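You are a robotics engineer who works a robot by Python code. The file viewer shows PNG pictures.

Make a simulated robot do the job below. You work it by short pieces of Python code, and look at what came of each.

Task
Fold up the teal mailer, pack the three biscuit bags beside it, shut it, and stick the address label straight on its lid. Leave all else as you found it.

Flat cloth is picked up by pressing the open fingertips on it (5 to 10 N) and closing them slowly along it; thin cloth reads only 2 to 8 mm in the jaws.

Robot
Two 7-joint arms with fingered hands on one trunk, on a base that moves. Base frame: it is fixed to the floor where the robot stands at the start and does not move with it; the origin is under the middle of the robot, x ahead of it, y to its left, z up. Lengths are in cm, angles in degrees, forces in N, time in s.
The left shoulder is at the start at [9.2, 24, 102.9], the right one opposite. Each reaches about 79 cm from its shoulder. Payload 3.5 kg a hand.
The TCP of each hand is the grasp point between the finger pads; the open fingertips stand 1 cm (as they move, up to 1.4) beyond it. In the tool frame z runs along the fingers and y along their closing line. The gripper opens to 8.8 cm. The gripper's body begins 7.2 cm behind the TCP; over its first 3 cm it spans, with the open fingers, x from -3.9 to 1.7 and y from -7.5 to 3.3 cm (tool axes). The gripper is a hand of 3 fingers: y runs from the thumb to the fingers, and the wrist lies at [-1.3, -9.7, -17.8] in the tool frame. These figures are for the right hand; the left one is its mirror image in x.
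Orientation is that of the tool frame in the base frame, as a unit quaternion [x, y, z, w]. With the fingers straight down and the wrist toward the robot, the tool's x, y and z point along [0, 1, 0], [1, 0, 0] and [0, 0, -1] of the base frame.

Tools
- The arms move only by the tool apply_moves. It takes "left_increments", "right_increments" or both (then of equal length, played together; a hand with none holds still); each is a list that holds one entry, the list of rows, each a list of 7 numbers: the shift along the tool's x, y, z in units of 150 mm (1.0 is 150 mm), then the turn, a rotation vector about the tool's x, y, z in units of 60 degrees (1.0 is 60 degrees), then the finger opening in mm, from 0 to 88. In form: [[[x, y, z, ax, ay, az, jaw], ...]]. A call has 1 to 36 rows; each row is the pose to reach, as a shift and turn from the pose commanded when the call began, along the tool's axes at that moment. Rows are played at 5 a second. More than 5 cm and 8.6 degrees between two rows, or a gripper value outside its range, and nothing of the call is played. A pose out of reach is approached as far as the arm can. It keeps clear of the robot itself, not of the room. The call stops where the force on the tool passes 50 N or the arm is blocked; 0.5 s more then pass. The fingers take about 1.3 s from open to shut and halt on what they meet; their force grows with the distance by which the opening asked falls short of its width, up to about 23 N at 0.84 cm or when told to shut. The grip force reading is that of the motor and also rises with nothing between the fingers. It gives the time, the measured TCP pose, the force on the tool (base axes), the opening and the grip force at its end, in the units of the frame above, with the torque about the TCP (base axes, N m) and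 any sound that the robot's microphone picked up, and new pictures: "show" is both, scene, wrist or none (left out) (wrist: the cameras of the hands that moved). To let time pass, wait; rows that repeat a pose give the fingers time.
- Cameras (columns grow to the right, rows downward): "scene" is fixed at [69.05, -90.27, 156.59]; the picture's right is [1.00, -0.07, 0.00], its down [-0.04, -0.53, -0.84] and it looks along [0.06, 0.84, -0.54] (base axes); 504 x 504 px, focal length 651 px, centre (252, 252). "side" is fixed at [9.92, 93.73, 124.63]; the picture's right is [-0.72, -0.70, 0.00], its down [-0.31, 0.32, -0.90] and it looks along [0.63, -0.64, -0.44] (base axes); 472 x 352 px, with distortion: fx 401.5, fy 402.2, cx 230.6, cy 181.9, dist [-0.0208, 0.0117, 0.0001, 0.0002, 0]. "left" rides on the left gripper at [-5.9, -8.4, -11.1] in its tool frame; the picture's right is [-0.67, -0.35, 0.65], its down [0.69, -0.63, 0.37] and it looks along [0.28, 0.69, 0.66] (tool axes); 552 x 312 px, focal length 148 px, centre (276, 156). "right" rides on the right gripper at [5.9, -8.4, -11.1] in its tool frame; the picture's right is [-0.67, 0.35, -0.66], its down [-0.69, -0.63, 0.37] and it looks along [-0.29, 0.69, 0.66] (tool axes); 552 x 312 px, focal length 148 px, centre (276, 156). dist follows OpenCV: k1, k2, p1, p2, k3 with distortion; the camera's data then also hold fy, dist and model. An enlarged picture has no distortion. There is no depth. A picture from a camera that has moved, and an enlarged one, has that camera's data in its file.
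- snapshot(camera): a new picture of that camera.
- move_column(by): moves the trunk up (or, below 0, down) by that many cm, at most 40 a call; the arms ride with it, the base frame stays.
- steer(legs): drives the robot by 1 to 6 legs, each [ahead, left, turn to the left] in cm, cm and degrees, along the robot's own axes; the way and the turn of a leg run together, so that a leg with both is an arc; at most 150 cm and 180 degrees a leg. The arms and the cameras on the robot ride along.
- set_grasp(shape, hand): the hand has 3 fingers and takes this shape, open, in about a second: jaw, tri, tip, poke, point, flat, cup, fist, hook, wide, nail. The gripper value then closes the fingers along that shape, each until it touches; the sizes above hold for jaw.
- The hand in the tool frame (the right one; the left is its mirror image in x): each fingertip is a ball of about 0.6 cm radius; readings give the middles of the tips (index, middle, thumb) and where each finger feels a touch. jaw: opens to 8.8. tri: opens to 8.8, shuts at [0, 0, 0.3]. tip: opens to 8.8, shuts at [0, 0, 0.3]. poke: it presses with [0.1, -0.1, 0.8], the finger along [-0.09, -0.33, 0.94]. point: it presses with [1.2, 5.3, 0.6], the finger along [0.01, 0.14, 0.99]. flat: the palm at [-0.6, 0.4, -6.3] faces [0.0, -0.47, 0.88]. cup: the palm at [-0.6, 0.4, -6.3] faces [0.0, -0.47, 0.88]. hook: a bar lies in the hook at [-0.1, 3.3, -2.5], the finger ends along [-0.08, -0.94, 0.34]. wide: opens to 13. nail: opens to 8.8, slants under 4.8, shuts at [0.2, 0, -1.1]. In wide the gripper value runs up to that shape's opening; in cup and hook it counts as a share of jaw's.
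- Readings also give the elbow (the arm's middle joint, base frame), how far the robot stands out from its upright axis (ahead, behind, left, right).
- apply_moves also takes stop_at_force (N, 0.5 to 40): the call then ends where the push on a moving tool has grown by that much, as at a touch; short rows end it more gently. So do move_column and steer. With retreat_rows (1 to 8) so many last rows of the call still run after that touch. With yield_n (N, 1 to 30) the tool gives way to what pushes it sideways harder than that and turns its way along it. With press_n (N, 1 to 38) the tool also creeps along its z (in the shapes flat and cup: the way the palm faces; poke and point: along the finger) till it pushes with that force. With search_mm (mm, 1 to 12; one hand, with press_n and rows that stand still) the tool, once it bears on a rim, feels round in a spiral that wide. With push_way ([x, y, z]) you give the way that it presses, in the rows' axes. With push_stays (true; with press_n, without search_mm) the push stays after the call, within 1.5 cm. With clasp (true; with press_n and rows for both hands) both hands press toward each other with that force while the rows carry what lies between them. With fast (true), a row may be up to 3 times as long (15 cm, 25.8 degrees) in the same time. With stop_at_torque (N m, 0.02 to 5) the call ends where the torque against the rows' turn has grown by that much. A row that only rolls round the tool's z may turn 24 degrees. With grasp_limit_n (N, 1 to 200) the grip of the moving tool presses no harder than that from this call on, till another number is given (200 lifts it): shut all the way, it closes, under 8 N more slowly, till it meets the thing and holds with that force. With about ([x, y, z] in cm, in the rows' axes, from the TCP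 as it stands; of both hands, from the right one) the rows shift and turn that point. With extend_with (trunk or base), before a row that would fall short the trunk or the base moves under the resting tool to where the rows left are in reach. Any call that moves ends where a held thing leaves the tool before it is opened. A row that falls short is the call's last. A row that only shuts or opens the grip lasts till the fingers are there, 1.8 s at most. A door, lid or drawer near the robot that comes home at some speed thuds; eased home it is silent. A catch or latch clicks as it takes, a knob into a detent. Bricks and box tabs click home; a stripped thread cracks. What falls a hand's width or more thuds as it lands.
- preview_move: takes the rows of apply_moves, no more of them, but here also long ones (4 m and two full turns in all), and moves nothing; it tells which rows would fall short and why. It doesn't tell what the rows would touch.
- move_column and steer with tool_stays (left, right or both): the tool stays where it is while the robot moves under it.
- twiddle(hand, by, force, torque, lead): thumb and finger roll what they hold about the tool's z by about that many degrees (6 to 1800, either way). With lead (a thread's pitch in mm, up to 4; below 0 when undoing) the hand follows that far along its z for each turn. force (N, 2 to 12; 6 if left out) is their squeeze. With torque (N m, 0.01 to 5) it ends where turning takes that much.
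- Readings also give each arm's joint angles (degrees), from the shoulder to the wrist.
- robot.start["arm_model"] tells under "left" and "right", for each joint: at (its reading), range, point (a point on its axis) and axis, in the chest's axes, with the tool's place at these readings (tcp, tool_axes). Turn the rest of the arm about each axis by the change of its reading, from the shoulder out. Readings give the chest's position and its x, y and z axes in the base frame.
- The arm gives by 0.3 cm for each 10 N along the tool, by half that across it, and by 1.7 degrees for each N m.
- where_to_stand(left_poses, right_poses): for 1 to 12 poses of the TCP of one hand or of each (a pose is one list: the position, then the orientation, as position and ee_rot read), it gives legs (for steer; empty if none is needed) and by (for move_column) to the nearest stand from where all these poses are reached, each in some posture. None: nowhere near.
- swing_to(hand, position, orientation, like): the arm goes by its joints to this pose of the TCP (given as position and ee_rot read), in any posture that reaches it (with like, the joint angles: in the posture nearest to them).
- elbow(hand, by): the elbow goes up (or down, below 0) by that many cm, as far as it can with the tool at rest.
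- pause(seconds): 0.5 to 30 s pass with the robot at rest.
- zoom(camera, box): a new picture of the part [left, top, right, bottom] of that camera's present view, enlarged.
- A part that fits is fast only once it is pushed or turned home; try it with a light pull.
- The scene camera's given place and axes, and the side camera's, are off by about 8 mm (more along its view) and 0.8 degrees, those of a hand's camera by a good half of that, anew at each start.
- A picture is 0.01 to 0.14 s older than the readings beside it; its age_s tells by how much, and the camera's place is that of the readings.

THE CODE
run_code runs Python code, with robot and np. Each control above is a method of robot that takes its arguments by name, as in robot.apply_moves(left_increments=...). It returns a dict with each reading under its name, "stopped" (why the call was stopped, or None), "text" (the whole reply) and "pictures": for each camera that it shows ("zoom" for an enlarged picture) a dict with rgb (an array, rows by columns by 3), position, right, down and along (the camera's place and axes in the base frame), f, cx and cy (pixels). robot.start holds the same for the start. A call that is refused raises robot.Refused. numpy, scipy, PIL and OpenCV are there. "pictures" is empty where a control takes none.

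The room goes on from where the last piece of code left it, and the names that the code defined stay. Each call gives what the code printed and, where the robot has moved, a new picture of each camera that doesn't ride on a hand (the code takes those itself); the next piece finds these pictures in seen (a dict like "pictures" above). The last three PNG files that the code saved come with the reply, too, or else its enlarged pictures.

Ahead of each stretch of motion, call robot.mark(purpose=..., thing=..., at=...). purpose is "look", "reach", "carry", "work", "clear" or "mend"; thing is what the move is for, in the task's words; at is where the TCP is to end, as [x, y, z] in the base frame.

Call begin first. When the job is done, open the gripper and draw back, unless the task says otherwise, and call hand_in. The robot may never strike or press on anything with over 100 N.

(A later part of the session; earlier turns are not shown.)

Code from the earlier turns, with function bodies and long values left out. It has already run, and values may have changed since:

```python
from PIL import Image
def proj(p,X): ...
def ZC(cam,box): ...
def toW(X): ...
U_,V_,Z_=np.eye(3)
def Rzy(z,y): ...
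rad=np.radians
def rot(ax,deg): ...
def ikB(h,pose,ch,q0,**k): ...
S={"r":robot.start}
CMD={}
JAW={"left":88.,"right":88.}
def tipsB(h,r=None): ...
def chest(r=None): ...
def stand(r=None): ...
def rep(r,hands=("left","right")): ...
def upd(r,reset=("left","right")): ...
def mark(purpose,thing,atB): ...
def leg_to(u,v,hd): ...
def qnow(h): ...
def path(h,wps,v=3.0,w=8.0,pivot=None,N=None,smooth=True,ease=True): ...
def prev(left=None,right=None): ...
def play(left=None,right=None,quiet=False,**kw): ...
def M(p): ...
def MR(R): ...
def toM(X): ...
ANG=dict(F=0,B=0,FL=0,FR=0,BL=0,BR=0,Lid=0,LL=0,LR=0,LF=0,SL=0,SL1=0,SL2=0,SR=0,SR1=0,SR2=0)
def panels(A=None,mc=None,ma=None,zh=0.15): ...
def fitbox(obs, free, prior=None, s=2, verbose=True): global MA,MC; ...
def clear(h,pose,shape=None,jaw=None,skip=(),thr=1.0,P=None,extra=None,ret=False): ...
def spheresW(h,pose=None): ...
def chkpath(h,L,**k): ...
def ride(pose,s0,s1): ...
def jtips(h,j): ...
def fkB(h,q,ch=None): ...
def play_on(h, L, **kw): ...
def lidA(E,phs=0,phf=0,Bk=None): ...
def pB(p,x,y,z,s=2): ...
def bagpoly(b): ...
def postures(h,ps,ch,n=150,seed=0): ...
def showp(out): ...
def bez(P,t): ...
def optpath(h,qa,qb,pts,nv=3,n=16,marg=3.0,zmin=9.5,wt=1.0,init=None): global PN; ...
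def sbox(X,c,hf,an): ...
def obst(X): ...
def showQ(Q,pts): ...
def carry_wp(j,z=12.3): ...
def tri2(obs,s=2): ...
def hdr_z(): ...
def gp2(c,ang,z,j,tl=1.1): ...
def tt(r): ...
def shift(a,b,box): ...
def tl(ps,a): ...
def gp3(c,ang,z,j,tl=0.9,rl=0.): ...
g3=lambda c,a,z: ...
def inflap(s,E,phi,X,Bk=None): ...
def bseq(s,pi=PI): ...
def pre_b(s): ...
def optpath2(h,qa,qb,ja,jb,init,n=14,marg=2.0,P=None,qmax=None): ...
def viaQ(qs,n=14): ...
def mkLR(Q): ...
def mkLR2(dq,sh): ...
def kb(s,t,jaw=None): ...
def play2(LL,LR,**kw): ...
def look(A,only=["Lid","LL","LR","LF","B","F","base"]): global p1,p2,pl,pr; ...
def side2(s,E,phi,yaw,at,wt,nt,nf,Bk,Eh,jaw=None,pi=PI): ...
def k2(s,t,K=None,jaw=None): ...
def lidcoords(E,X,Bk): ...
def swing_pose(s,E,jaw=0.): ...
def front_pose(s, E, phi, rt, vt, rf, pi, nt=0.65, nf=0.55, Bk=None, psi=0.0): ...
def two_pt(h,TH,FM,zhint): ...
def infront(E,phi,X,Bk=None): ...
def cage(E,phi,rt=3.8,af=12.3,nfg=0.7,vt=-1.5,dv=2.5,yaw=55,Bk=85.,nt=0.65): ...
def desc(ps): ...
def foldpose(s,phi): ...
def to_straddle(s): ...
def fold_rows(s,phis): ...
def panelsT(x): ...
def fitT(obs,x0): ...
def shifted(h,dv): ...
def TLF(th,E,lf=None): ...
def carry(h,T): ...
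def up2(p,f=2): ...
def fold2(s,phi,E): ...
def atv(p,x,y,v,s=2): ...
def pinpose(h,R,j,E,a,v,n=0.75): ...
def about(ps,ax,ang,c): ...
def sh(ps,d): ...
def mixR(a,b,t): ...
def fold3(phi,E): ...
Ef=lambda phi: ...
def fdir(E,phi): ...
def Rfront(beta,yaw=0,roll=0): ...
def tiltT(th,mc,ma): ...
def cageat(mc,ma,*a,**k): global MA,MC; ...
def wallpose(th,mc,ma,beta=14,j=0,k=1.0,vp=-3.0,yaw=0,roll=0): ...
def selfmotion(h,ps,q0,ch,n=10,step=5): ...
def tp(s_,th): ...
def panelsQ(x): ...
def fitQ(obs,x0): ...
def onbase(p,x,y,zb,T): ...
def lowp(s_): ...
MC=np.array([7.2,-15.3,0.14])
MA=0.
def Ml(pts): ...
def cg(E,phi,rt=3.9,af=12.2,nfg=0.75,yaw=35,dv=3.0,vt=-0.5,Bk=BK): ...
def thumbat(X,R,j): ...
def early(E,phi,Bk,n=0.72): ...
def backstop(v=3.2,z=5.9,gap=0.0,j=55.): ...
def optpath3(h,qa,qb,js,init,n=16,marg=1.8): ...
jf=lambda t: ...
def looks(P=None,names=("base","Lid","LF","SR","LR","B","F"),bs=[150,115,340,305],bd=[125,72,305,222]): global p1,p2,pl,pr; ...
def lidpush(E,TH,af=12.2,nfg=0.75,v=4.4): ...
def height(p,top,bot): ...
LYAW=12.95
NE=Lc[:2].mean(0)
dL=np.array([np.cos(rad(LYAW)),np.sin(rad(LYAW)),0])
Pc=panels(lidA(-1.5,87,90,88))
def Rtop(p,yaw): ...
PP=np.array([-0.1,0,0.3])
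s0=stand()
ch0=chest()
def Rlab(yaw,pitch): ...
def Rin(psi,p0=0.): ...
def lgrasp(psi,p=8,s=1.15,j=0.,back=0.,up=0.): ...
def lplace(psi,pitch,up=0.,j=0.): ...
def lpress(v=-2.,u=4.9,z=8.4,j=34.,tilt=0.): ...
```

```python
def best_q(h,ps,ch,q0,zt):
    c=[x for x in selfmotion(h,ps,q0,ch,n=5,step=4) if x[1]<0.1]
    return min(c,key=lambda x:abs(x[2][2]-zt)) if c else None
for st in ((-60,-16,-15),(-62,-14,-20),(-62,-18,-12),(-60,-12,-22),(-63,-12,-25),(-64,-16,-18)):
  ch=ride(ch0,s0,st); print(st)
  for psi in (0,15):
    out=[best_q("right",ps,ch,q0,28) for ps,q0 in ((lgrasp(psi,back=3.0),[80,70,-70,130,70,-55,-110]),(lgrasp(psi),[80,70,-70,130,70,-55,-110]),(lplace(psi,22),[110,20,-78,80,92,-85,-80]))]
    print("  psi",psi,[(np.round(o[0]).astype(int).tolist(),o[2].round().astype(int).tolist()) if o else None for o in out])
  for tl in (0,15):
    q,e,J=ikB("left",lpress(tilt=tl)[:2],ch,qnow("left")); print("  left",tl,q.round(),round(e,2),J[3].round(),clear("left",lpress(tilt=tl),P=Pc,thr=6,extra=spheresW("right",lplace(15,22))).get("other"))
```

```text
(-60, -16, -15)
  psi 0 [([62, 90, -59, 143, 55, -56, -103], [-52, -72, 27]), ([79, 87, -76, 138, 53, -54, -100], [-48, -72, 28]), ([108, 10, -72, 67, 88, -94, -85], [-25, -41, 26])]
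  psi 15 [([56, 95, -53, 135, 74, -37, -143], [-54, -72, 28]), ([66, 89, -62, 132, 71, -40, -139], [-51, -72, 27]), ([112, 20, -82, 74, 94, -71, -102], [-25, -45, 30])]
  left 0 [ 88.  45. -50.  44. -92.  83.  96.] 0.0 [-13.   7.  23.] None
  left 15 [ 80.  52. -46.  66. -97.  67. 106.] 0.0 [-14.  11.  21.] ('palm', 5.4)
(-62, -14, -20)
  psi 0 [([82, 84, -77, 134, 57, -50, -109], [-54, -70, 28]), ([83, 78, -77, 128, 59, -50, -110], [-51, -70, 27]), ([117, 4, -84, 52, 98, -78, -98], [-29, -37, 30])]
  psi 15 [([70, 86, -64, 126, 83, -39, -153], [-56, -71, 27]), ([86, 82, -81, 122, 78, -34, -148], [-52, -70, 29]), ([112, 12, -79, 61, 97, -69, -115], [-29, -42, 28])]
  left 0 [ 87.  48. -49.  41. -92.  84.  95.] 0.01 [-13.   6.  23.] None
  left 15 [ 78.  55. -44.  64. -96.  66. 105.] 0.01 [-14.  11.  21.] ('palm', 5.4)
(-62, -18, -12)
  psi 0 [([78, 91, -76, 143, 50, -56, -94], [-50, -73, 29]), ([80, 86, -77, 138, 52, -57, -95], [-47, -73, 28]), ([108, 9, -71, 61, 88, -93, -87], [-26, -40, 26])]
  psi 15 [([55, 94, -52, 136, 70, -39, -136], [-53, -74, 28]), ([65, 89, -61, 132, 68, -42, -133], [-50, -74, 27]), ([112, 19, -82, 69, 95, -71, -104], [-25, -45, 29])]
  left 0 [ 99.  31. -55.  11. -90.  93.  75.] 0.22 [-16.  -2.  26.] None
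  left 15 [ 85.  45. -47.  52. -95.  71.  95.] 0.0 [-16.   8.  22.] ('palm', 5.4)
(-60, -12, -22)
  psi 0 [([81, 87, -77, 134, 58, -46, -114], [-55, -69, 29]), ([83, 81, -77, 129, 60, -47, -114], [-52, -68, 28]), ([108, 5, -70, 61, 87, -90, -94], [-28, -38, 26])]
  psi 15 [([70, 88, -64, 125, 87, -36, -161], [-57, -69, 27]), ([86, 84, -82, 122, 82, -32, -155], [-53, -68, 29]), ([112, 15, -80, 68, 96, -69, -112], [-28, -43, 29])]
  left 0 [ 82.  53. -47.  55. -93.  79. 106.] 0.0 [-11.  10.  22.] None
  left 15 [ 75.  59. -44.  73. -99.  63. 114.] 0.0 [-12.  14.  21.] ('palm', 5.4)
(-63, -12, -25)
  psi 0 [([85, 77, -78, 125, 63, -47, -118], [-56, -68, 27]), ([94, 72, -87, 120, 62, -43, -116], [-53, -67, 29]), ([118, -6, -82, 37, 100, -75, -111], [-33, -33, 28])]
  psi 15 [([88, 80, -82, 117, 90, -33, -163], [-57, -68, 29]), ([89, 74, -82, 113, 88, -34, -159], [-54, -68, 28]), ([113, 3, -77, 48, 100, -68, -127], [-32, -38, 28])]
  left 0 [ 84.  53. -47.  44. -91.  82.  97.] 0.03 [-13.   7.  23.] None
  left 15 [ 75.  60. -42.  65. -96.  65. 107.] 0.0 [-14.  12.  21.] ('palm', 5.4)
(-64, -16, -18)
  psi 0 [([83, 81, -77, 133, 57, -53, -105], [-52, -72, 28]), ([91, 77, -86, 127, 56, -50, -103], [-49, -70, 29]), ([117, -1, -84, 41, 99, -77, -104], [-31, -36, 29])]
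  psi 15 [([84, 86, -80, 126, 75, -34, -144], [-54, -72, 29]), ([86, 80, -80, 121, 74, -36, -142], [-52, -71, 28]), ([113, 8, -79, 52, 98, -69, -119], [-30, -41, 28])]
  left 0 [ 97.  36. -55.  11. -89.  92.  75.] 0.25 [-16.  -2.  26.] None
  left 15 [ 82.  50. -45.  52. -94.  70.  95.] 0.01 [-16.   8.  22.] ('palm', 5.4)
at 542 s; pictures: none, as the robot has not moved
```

```python
upd(S["r"]); ch=chest(); s0=stand(); ST=np.array([-61.,-14.,-20.]); PSI=4
ANG.update(lidA(-1.5,87,90,88)); Pc=panels()
HVl=lgrasp(PSI,p=14,j=34,back=4.5,up=6.5); HVn=ride(HVl,ST,s0); print(HVl[0].round(1),HVn[0].round(1))
qb=best_q("right",HVn,ch,[82,82,-77,130,65,-45,-125],31)[0]; print(qb.round())
up1=(CMD["right"][0]+[-0.5,0,5.0],CMD["right"][1],60.); qa=ikB("right",up1[:2],ch,qnow("right"))[0]; print(qa.round())
init=[qa+(qb-qa)*t for t in (.25,.5,.75)]
Q=optpath2("right",qa,qb,60,34,init,n=20,marg=3.5,P=Pc); Ps=[fkB("right",q,ch)+(60-26*i/20,) for i,q in enumerate(Q)]
LH=lpress(u=7.5,z=14.5,tilt=12)
LL_=path("left",[sh(CMD["left"]+(JAW["left"],),[0.5,0,3.5]),LH],N=12)
LR_=path("right",[up1]+Ps[1:],v=3.0,w=8.2); print(len(LR_))
q=qnow("right")
for i,ps in enumerate(LR_):
    c=clear("right",ps,thr=2.5,extra=spheresW("left",LL_[min(i,11)])); q,e,J=ikB("right",ps[:2],ch,q)
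    if c or i%4==0 or i==len(LR_)-1: print(i,ps[0].round(0),np.round(q).astype(int),round(e,2),J[3].round(0),c)
chkpath("left",LL_,thr=1.0)
LL_=LL_+[LL_[-1]]*(len(LR_)-12); prev(LL_,LR_)
```

```text
[-18.9 -49.3  15.3] [  4.9 -31.1  15.3]
[  81.   91.  -58.  135.   93.  -61. -128.]
[107.  58. -86. 139.  54. -77. 118.]
27
0 [ -0. -13.   8.] [102  56 -88 137  46 -77 119] 0.0 [ -9. -51.  29.] {'F': ('thumbtip', 2.3), 'Lid': ('middletip', 1.5), 'LF': ('indextip', 2.3)}
4 [  1. -15.  12.] [115  62 -90 132  69 -61  83] 0.0 [-11. -52.  36.] {}
8 [  2. -18.  13.] [119  67 -94 131  74 -53  43] 0.0 [-12. -53.  37.] {}
12 [  3. -21.  13.] [122  71 -98 133  75 -47   6] 0.0 [-14. -55.  38.] {}
16 [  4. -24.  14.] [ 124   77 -104  134   79  -43  -35] 0.0 [-16. -57.  39.] {}
20 [  4. -27.  14.] [ 126   84 -109  134   88  -40  -81] 0.0 [-20. -59.  39.] {}
24 [  5. -30.  15.] [ 126   91 -110  135   89  -42 -118] 0.0 [-22. -61.  38.] {}
26 [  5. -31.  15.] [ 126   93 -111  135   86  -44 -128] 0.02 [-23. -62.  38.] {}
   row 0 {'B': ('indextip', 0.0), 'Lid': ('index', 0.1)}
   row 1 {'B': ('thumbtip', 0.3), 'Lid': ('thumbtip', 0.3)}
   row 2 {'B': ('thumbtip', 0.6), 'Lid': ('thumbtip', 0.6)}
right hand would fall short: row 26, 27 (row 26: joint 7 at its end (1 is at the shoulder); short by 0.1 cm and 69.0 degrees; another posture of the arm reaches the last pose; with extend_with the robot looks for a place from which the rows are in reach)
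left fingertips at the last pose, as now bent (base frame): [[85.7, 28.7, 93.0], [87.0, 29.2, 93.3], [83.9, 35.1, 92.0]]
right fingertips at the last pose, as now bent (base frame): [[78.8, 15.9, 89.2], [77.7, 16.8, 89.2], [79.6, 17.7, 96.7]]
at 542 s; pictures: scene, side
```

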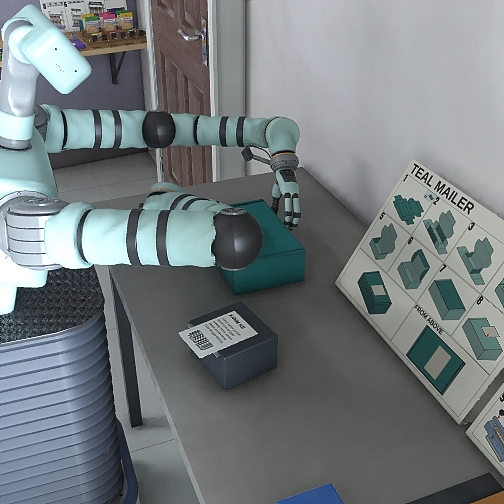

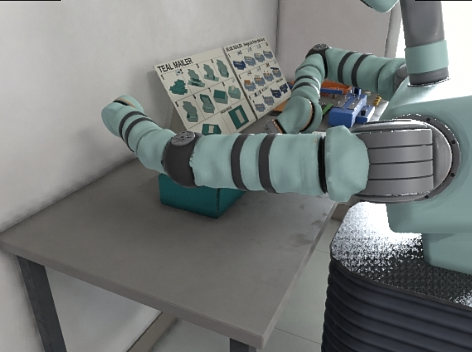

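```python
def rows(h,L):
    p0,R0=CMD[h]; out=[]; last=np.zeros(3)
    for p,R,j in L:
        rv=np.degrees((R0.inv()*R).as_rotvec()); n=np.linalg.norm(rv)
        if n>90:
            alt=rv*(1-360/n)
            if np.linalg.norm(alt-last)<np.linalg.norm(rv-last): rv=alt
        last=rv; out.append([float(x) for x in np.r_[R0.inv().apply(p-p0)/15,rv/60,j]])
    return out
rr=np.array(rows("right",LR_)); print((np.linalg.norm(np.diff(rr[:,3:6],axis=0),axis=1)*60).round(1))
txt=robot.preview_move(left_increments=[rows("left",LL_)],right_increments=[rows("right",LR_)])["text"]; print(txt)
if "every row is in reach" in txt:
    mark("clear","mailer",LR_[-1][0])
    try:
        r=play2(LL_,LR_)
        looks(Pc,("base","Lid","SR","B","F"))
    except robot.Refused as e: print("refused",e)
```

```text
[0.  6.  7.9 7.9 7.9 7.9 7.9 7.9 8.  8.  8.  8.  8.  8.  8.  8.  8.  8.
 8.  8.  8.  8.  8.  8.  8.  4. ]
every row is in reach
left fingertips at the last pose, as now bent (base frame): [[85.7, 28.7, 93.0], [87.0, 29.2, 93.3], [83.9, 35.1, 92.0]]
right fingertips at the last pose, as now bent (base frame): [[78.8, 15.9, 89.2], [77.7, 16.8, 89.2], [79.6, 17.7, 96.7]]
t 548.0 stopped: None
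  left p [ 15.24 -18.04  14.89] F [ 0.2 -0.3  0.7] open 3.45 gf 0.0 q [94, 35, -51, 76, -106, 71, 126] elb [-5. 16. 24.]
     tips [[14.95, -20.34, 14.82], [16.31, -20.22, 15.09], [15.14, -15.78, 14.3]]
  right p [  4.79 -31.02  15.02] F [0.2 0.7 1.5] open 3.41 gf 0.1 q [123, 94, -107, 136, 87, -45, -128] elb [-24. -62.  37.]
     tips [[4.9, -31.59, 12.85], [4.02, -30.44, 12.66], [5.51, -30.56, 17.3]]
  > left joints allow a turn about the tool's z of: [50.0, -30.0]
  > right joints allow a turn about the tool's z of: [60.0, -30.0]
at 548 s; pictures: scene, side, a.png, b.png, c.png
```

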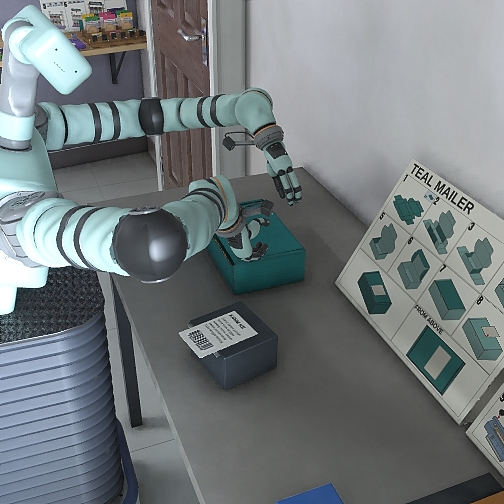

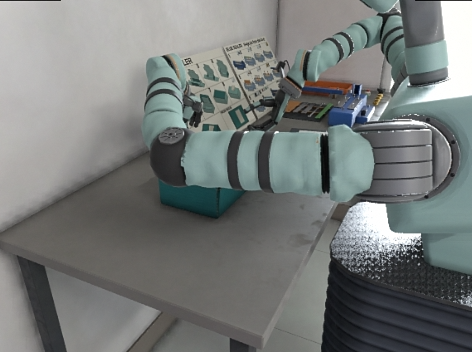

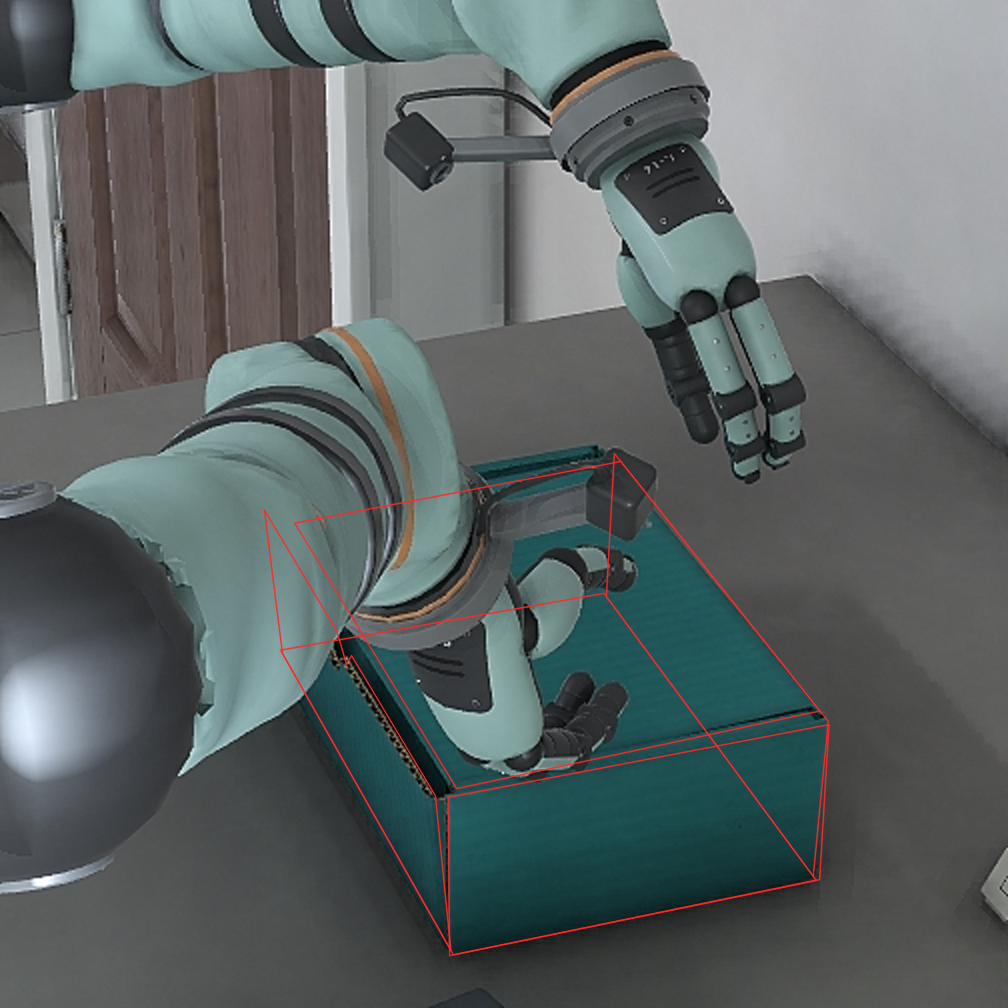

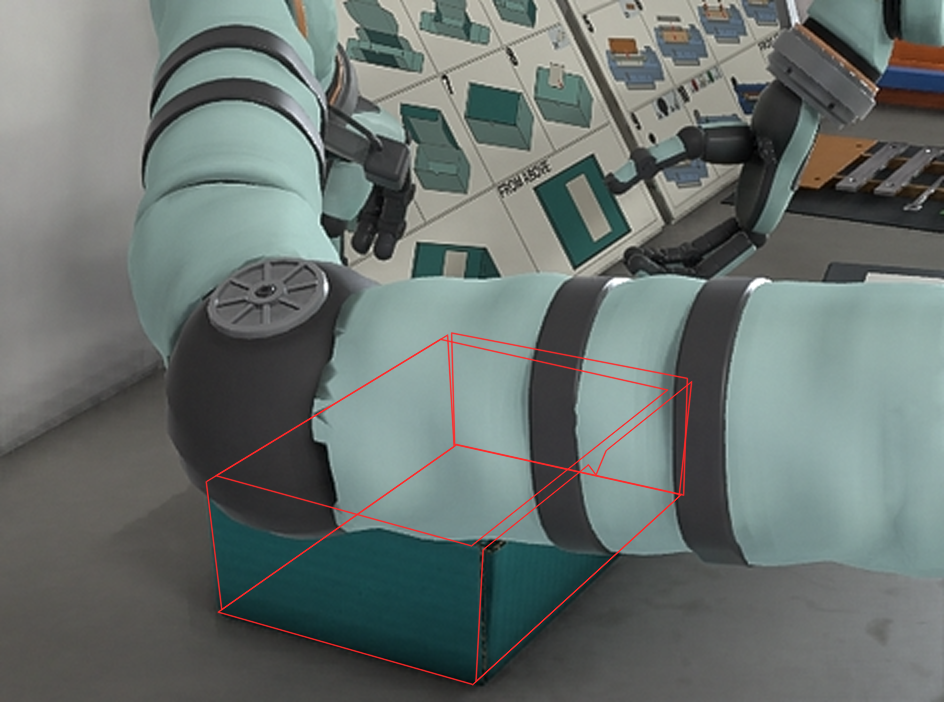

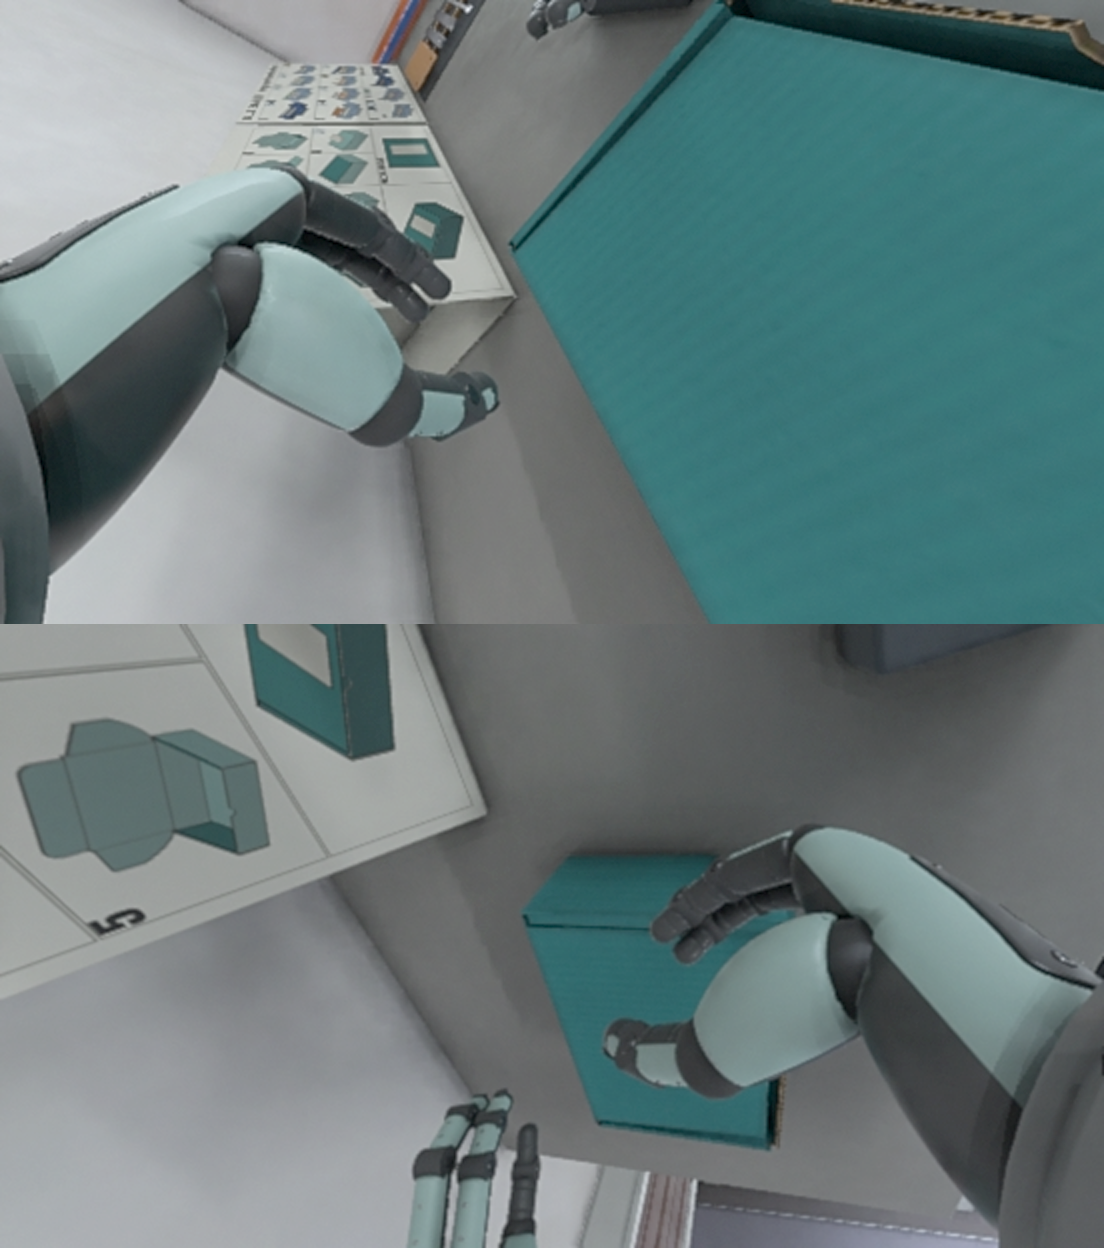

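```python
ch0=chest(); s0=stand(); q=qnow("left"); mn=180
for t in np.linspace(0,1,8):
    q,e,J=ikB("left",CMD["left"],ride(ch0,s0,s0+(ST-s0)*t),q); mn=min(mn,q[3]); 
    c=clear("right",ride(CMD["right"]+(34,),s0,s0+(ST-s0)*t),thr=3)
    if c or e>0.1: print(t,c,e)
print(q.round(),mn); leg=leg_to(*ST); print(leg)
mark("reach","address label",lgrasp(PSI)[0])
r=robot.steer(legs=[leg],tool_stays="left"); upd(r); rep(r); print(stand())
pr=ZC("right",[132,40,392,250]); pa=ZC("scene",[160,285,296,405]); ps2=ZC("side",[262,100,362,175])
Image.fromarray(up2(pr)).save("c.png"); Image.fromarray(up2(pa)).save("a.png"); Image.fromarray(up2(ps2)).save("b.png")
```

```text
[ 88.  53. -45.  52. -97.  78. 100.] 52.391626547689484
[-13.8, -4.1, -20.1]
t 551.6 stopped: None
  left p [ 15.6  -17.85  14.75] F [0.3 0.2 0.4] open 3.45 gf 0.1 q [89, 54, -46, 54, -96, 77, 101] elb [-12.   9.  25.]
     tips [[15.31, -20.16, 14.69], [16.68, -20.04, 14.96], [15.5, -15.6, 14.14]]
  right p [-18.54 -49.04  14.94] F [ 1.2  0.3 -0.4] open 3.41 gf 0.1 q [123, 94, -107, 136, 87, -45, -128] elb [-55. -69.  37.]
     tips [[-18.64, -49.62, 12.77], [-19.07, -48.24, 12.58], [-17.7, -48.85, 17.22]]
[-61.0710598  -14.3894045  -19.94118558]
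at 552 s; pictures: scene, side, c.png, a.png, b.png
```

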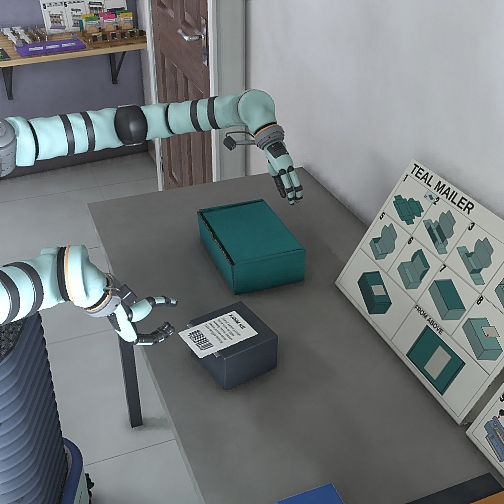

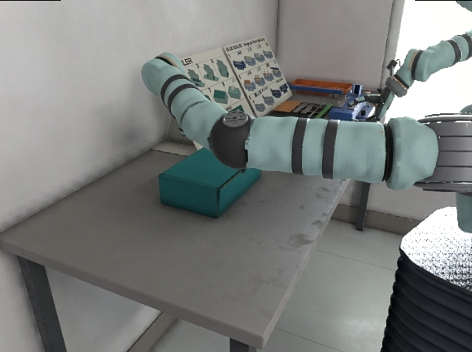

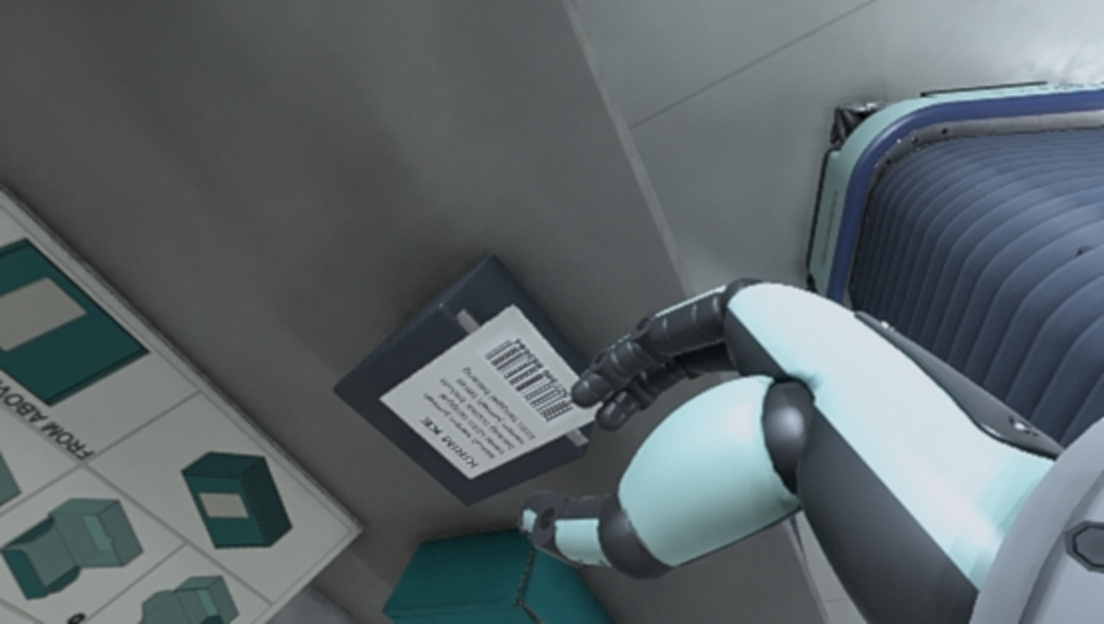

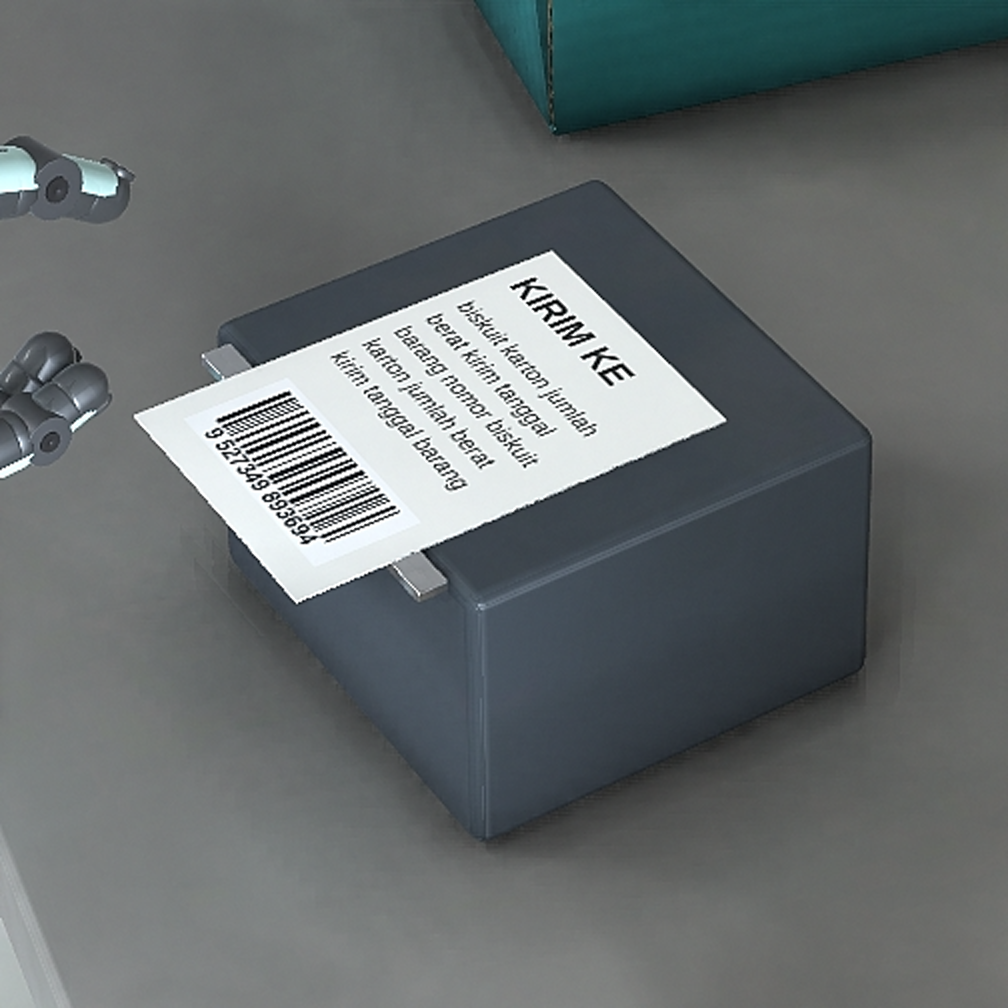

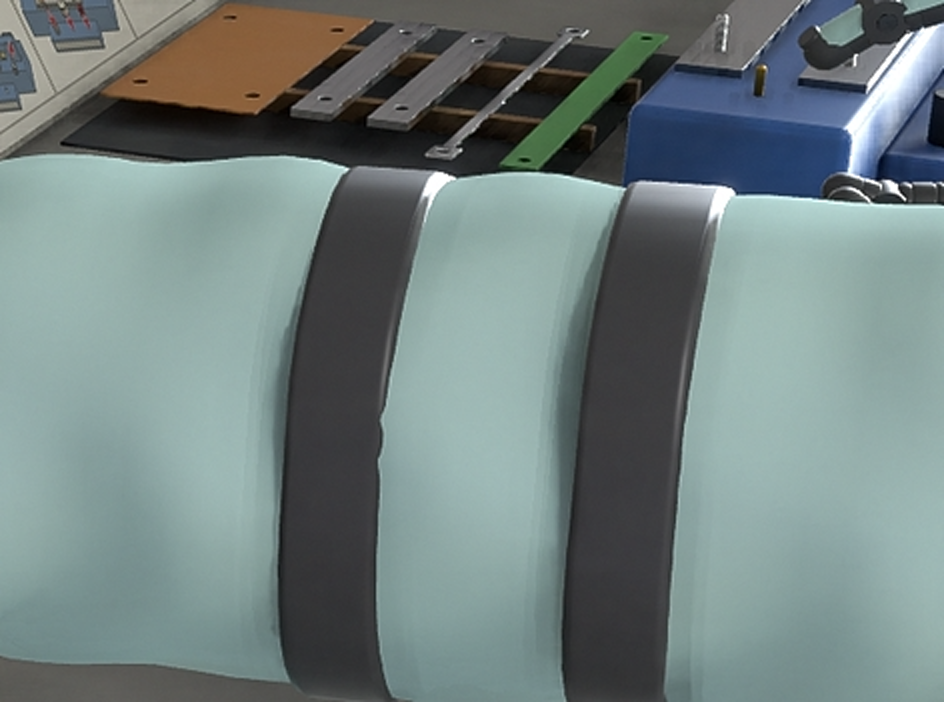

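```python
Lt=[tri2([(pa,*a),(pr,*b)]) for a,b in (((298,602),(513,304)),((727,420),(379,399)),((552,250),(471,479)))]
for X,e in Lt: print(X.round(2),e)
for z in (7.4,7.6,7.8):
    A=np.array([pB(pr,x,y,z) for x,y in ((513,304),(379,399),(471,479))]); B_=np.array([pB(pa,x,y,z) for x,y in ((298,602),(727,420),(552,250))]); print(z,np.linalg.norm(np.diff(A,axis=0),axis=1).round(2),(A-B_)[:,:2].round(2).tolist())
for t in tipsB("right"): print((proj(pa,toW(t))*2).round())
p1=ZC("scene",[190,185,315,305]); p2=ZC("side",[150,135,275,230]); P_=panels(); pol=[P_[n][1] for n in ("base","Lid","SR","SL","B","F")]
Image.fromarray(up2(p1)).save("a.png"); Image.fromarray(up2(p2)).save("b.png")
```

```text
[-14.68 -51.75   7.52] [0.04, 0.04]
[ -3.64 -49.29   7.65] [0.01, 0.01]
[ -5.26 -41.71   7.5 ] [0.01, 0.01]
7.4 [11.62  7.75] [[-0.04, -0.14], [0.22, -0.15], [0.06, -0.05]]
7.6 [11.48  7.66] [[-0.1, 0.01], [0.06, -0.01], [-0.08, 0.02]]
7.8 [11.35  7.58] [[-0.16, 0.17], [-0.1, 0.12], [-0.22, 0.09]]
[ 82. 398.]
[ 47. 371.]
[103. 202.]
at 552 s; pictures: a.png, b.png
```

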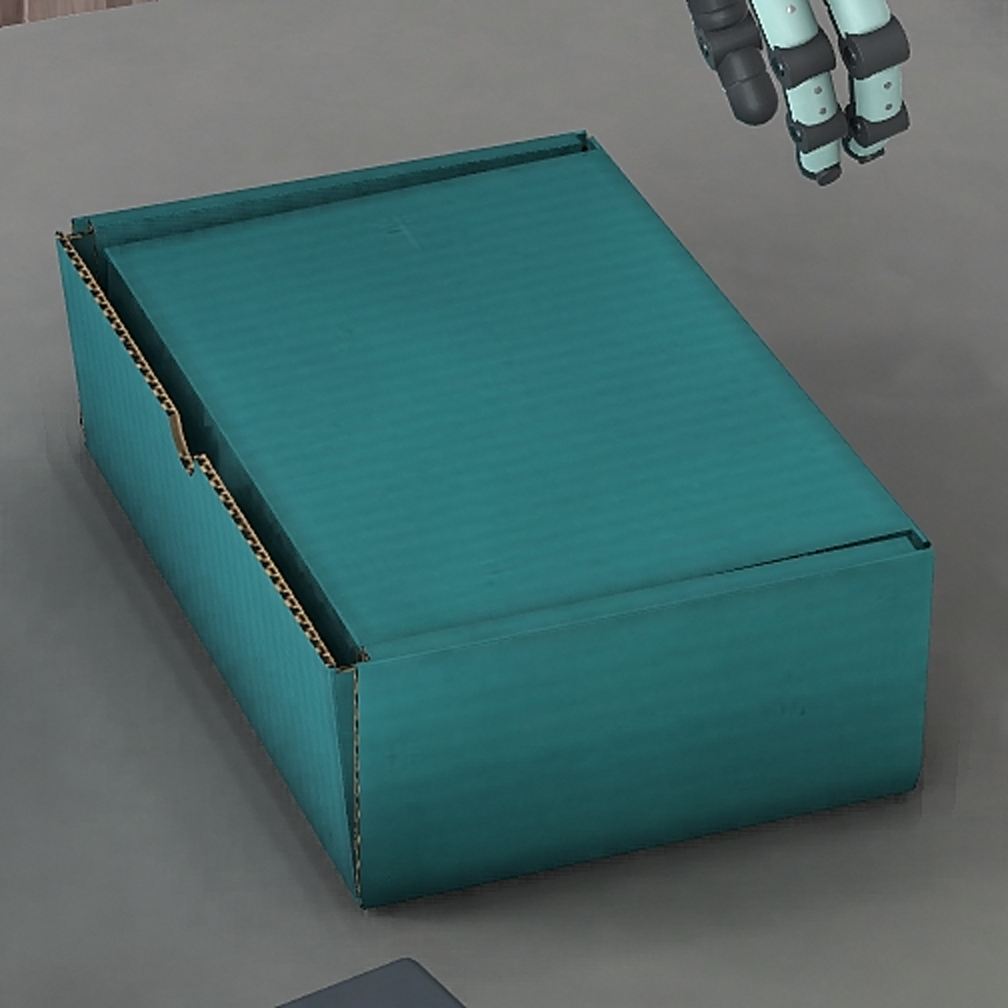

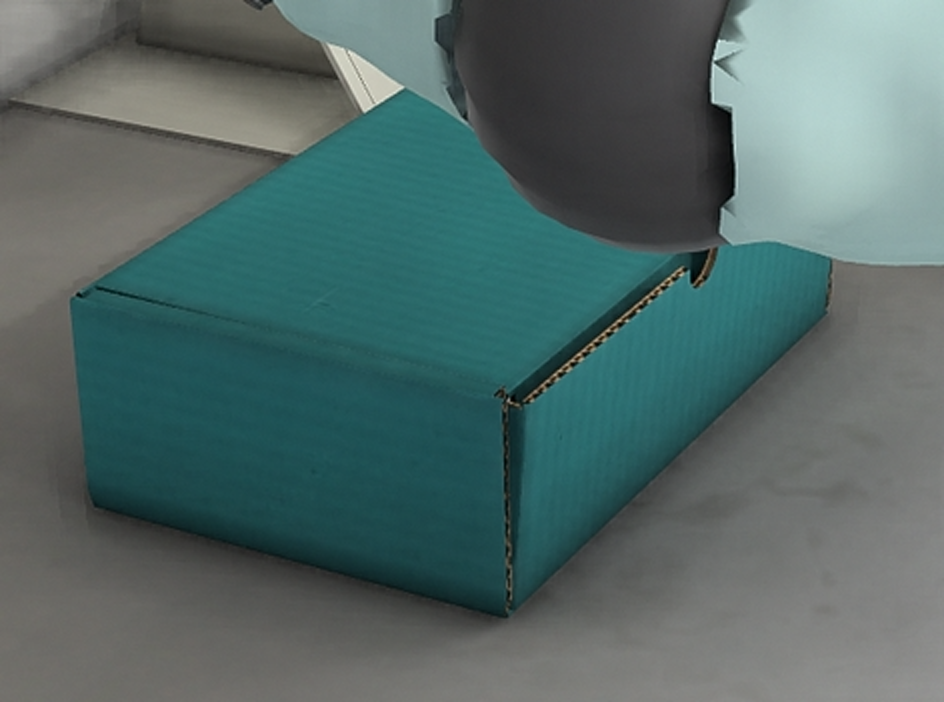

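```python
MC[2]=0.14
obs=[(p1,360,908,"SR",-7.75,-12),(p1,917,789,"SR",7.75,-12),(p1,931,550,"SR",7.75,-19.3),(p1,357,667,"SR",-7.75,-19.3),(p1,73,220,"SL",-7.75,19.3),(p1,584,132,"SL",7.75,19.3),(p1,105,250,"Lid",29.75,10.9),(p1,60,235,"F",-14.9,11.7),(p1,335,668,"F",-14.9,-11.7),(p1,912,529,"Lid",14.85,-10.9),
(p2,507,616,"SL",-7.75,12),(p2,92,505,"SL",7.75,12),(p2,73,297,"SL",7.75,19.3),(p2,505,400,"SL",-7.75,19.3),(p2,827,310,"base",-7.6,-12),(p2,523,404,"F",-14.9,11.7)]
fitbox(obs,["u","v","a","B","Lid","F"]); MC[2]=0
E0=180-ANG["B"]-ANG["Lid"]; B0=ANG["B"]; print(MC,MA,E0,B0); Pc=panels(); print(toM(Pc["Lid"][1]).round(2))
Lc=np.array([pB(pa,x,y,7.56) for x,y in ((134,415),(298,602),(727,420),(552,250))]); NE=Lc[:2].mean(0); print(NE)
ch=chest(); G=lgrasp(PSI,p=6,s=1.2,j=22)
LG=path("right",[lgrasp(PSI,p=9,j=30,back=4.0,up=2.2),lgrasp(PSI,p=6,j=26,back=2.4,up=0.1),G],v=1.6); print(len(LG)); chkpath("right",LG,thr=0.8); prev(right=LG)
q=qnow("right")
for ps in LG: q,e,J=ikB("right",ps[:2],ch,q)
print(q.round(),e,J[3])
```

```text
{'u': np.float64(7.26), 'v': np.float64(-15.82), 'a': np.float64(0.03), 'B': np.float64(89.15), 'Lid': np.float64(92.25), 'F': np.float64(85.03)} res cm [0.07 0.1  0.02 0.06 0.08 0.12 0.01 0.12 0.12 0.02 0.09 0.09 0.08 0.05
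 0.13 0.09]
[  7.25736961 -15.82251119   0.        ] 0.026559722047428767 -1.4090266793559323 89.1547213045191
[[  7.71 -10.9    7.4 ]
 [  7.71  10.9    7.4 ]
 [ -7.19  10.9    7.03]
 [ -7.19 -10.9    7.03]]
[-15.50551353 -48.04516217   7.56      ]
8
   row 5 {'label': ('indextip', 0.8)}
   row 7 {'printer': ('indextip', 0.4)}
every row is in reach
right fingertips at the last pose, as now bent (base frame): [[65.5, -5.6, 83.4], [64.7, -4.4, 83.3], [65.6, -4.9, 88.0]]
[ 102.   82. -103.  130.   44.  -36. -102.] 0.010642294315217791 [-49.67997127 -69.02633647  32.12960709]
at 552 s; pictures: scene, side
```

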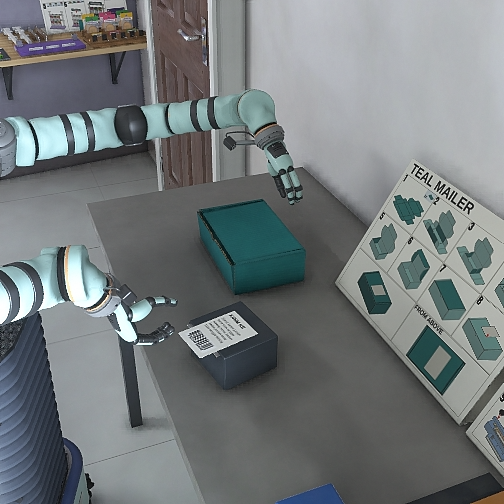

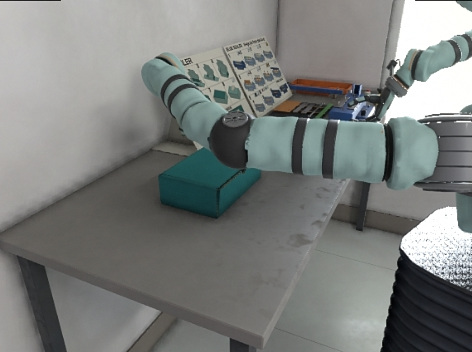

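```python
mark("reach","address label",G[0])
r=play_on("right",LG); rep(r,("right",))
pa=ZC("scene",[160,300,250,390]); pr=ZC("right",[182,100,342,230]); Image.fromarray(up2(pa)).save("a.png"); Image.fromarray(up2(pr)).save("c.png")
print([((t-NE)@dL).round(2) for t in tipsB("right")])
```

```text
t 554.3 stopped: None
  right p [-14.68 -47.98   7.58] F [-0.  -0.5  0.2] open 2.31 gf 0.1 q [101, 83, -101, 131, 45, -36, -103] elb [-50. -69.  32.]
     tips [[-14.41, -48.4, 5.9], [-14.83, -47.11, 5.91], [-14.3, -47.87, 9.37]]
  > right joints allow a turn about the tool's z of: [20.0, -200.0]
[np.float64(0.99), np.float64(0.86), np.float64(1.21)]
at 554 s; pictures: scene, side, a.png, c.png
```

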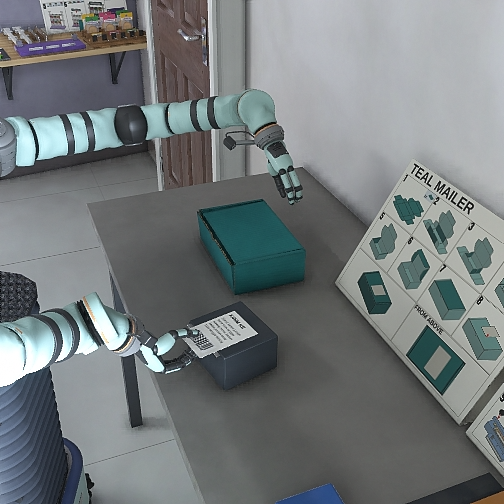

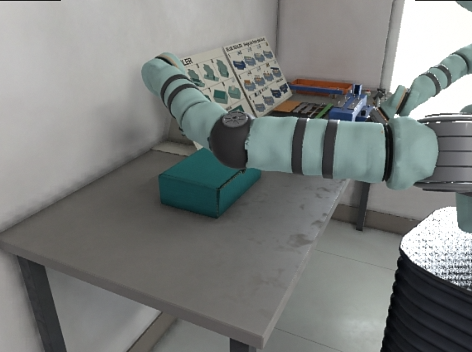

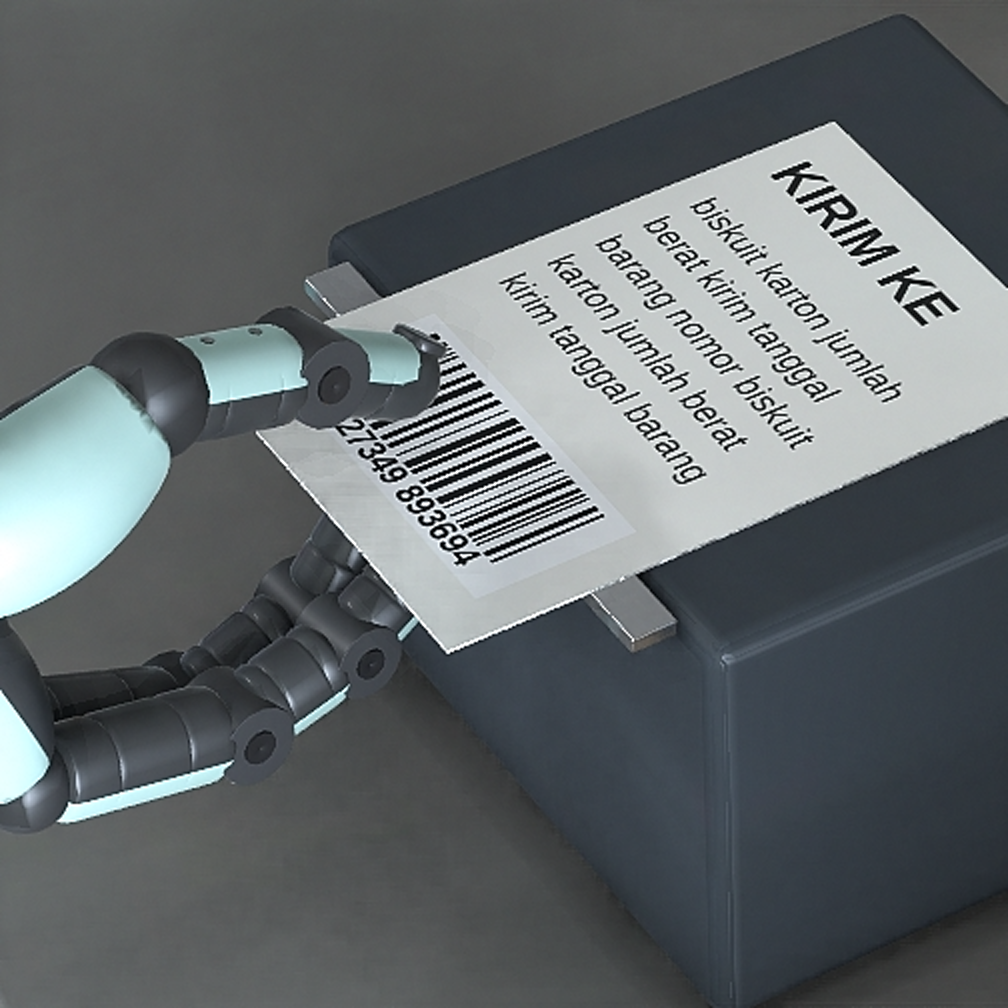

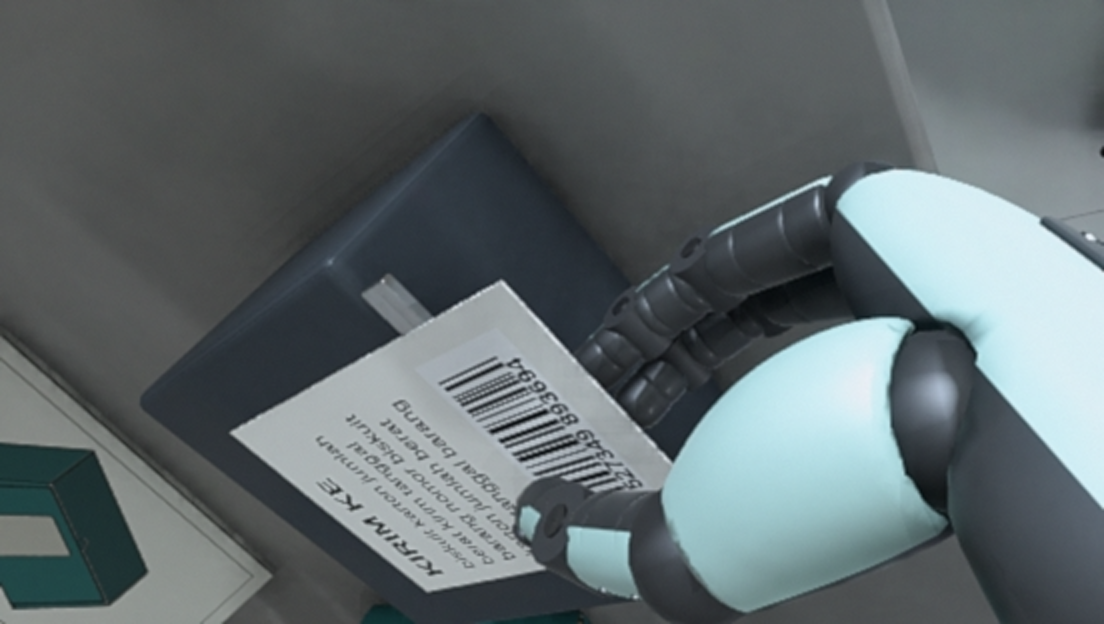

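```python
mark("carry","address label",lplace(PSI,21)[0])
r=play(right=[G[:2]+(0.,)],grasp_limit_n=12)
pr0=ZC("right",[182,100,342,230]); Image.fromarray(up2(pr0)).save("b.png")
if not r["stopped"]:
    L7=path("right",[lgrasp(PSI,p=6,s=1.2,up=1.0,back=0.2),lgrasp(PSI,p=6,s=1.2,up=3.5,back=0.5)],v=1.0)
    r=play_on("right",L7,stop_at_force=5); rep(r,("right",))
pa=ZC("scene",[165,280,285,390]); pr=ZC("right",[182,100,342,230]); Image.fromarray(up2(pa)).save("a.png"); Image.fromarray(up2(pr)).save("c.png")
```

```text
t 555.8 stopped: None
  right p [-14.66 -47.98   7.57] F [ 0.2 -0.8  0.9] open 0.0 gf 12.0 q [101, 83, -101, 131, 45, -36, -103] elb [-50. -69.  32.]
     tips [[-14.25, -48.42, 7.29], [-14.6, -47.07, 7.33], [-14.4, -47.89, 8.2]]
  > left_mean force: [0.07, -0.02, 0.15]
  > right_mean force: [-0.26, -0.11, -0.07]
  > right_touch: [[0.52, -0.17, 0.33], [-0.92, -0.17, 0.35], [-0.02, -0.18, 0.17]]
  > right joints allow a turn about the tool's z of: [20.0, -200.0]
t 557.8 stopped: None
  right p [-15.02 -47.93  11.23] F [-0.3  0.3  0.4] open 0.0 gf 11.8 q [109, 86, -103, 133, 55, -37, -109] elb [-51. -69.  34.]
     tips [[-14.55, -48.5, 11.13], [-14.96, -47.02, 10.99], [-14.78, -47.96, 11.77]]
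  > right_touch: [[0.74, -0.17, 0.34], [-0.94, -0.08, 0.31], [0.12, -0.26, 0.19]]
  > right joints allow a turn about the tool's z of: [20.0, -200.0]
at 558 s; pictures: scene, side, b.png, a.png, c.png
```

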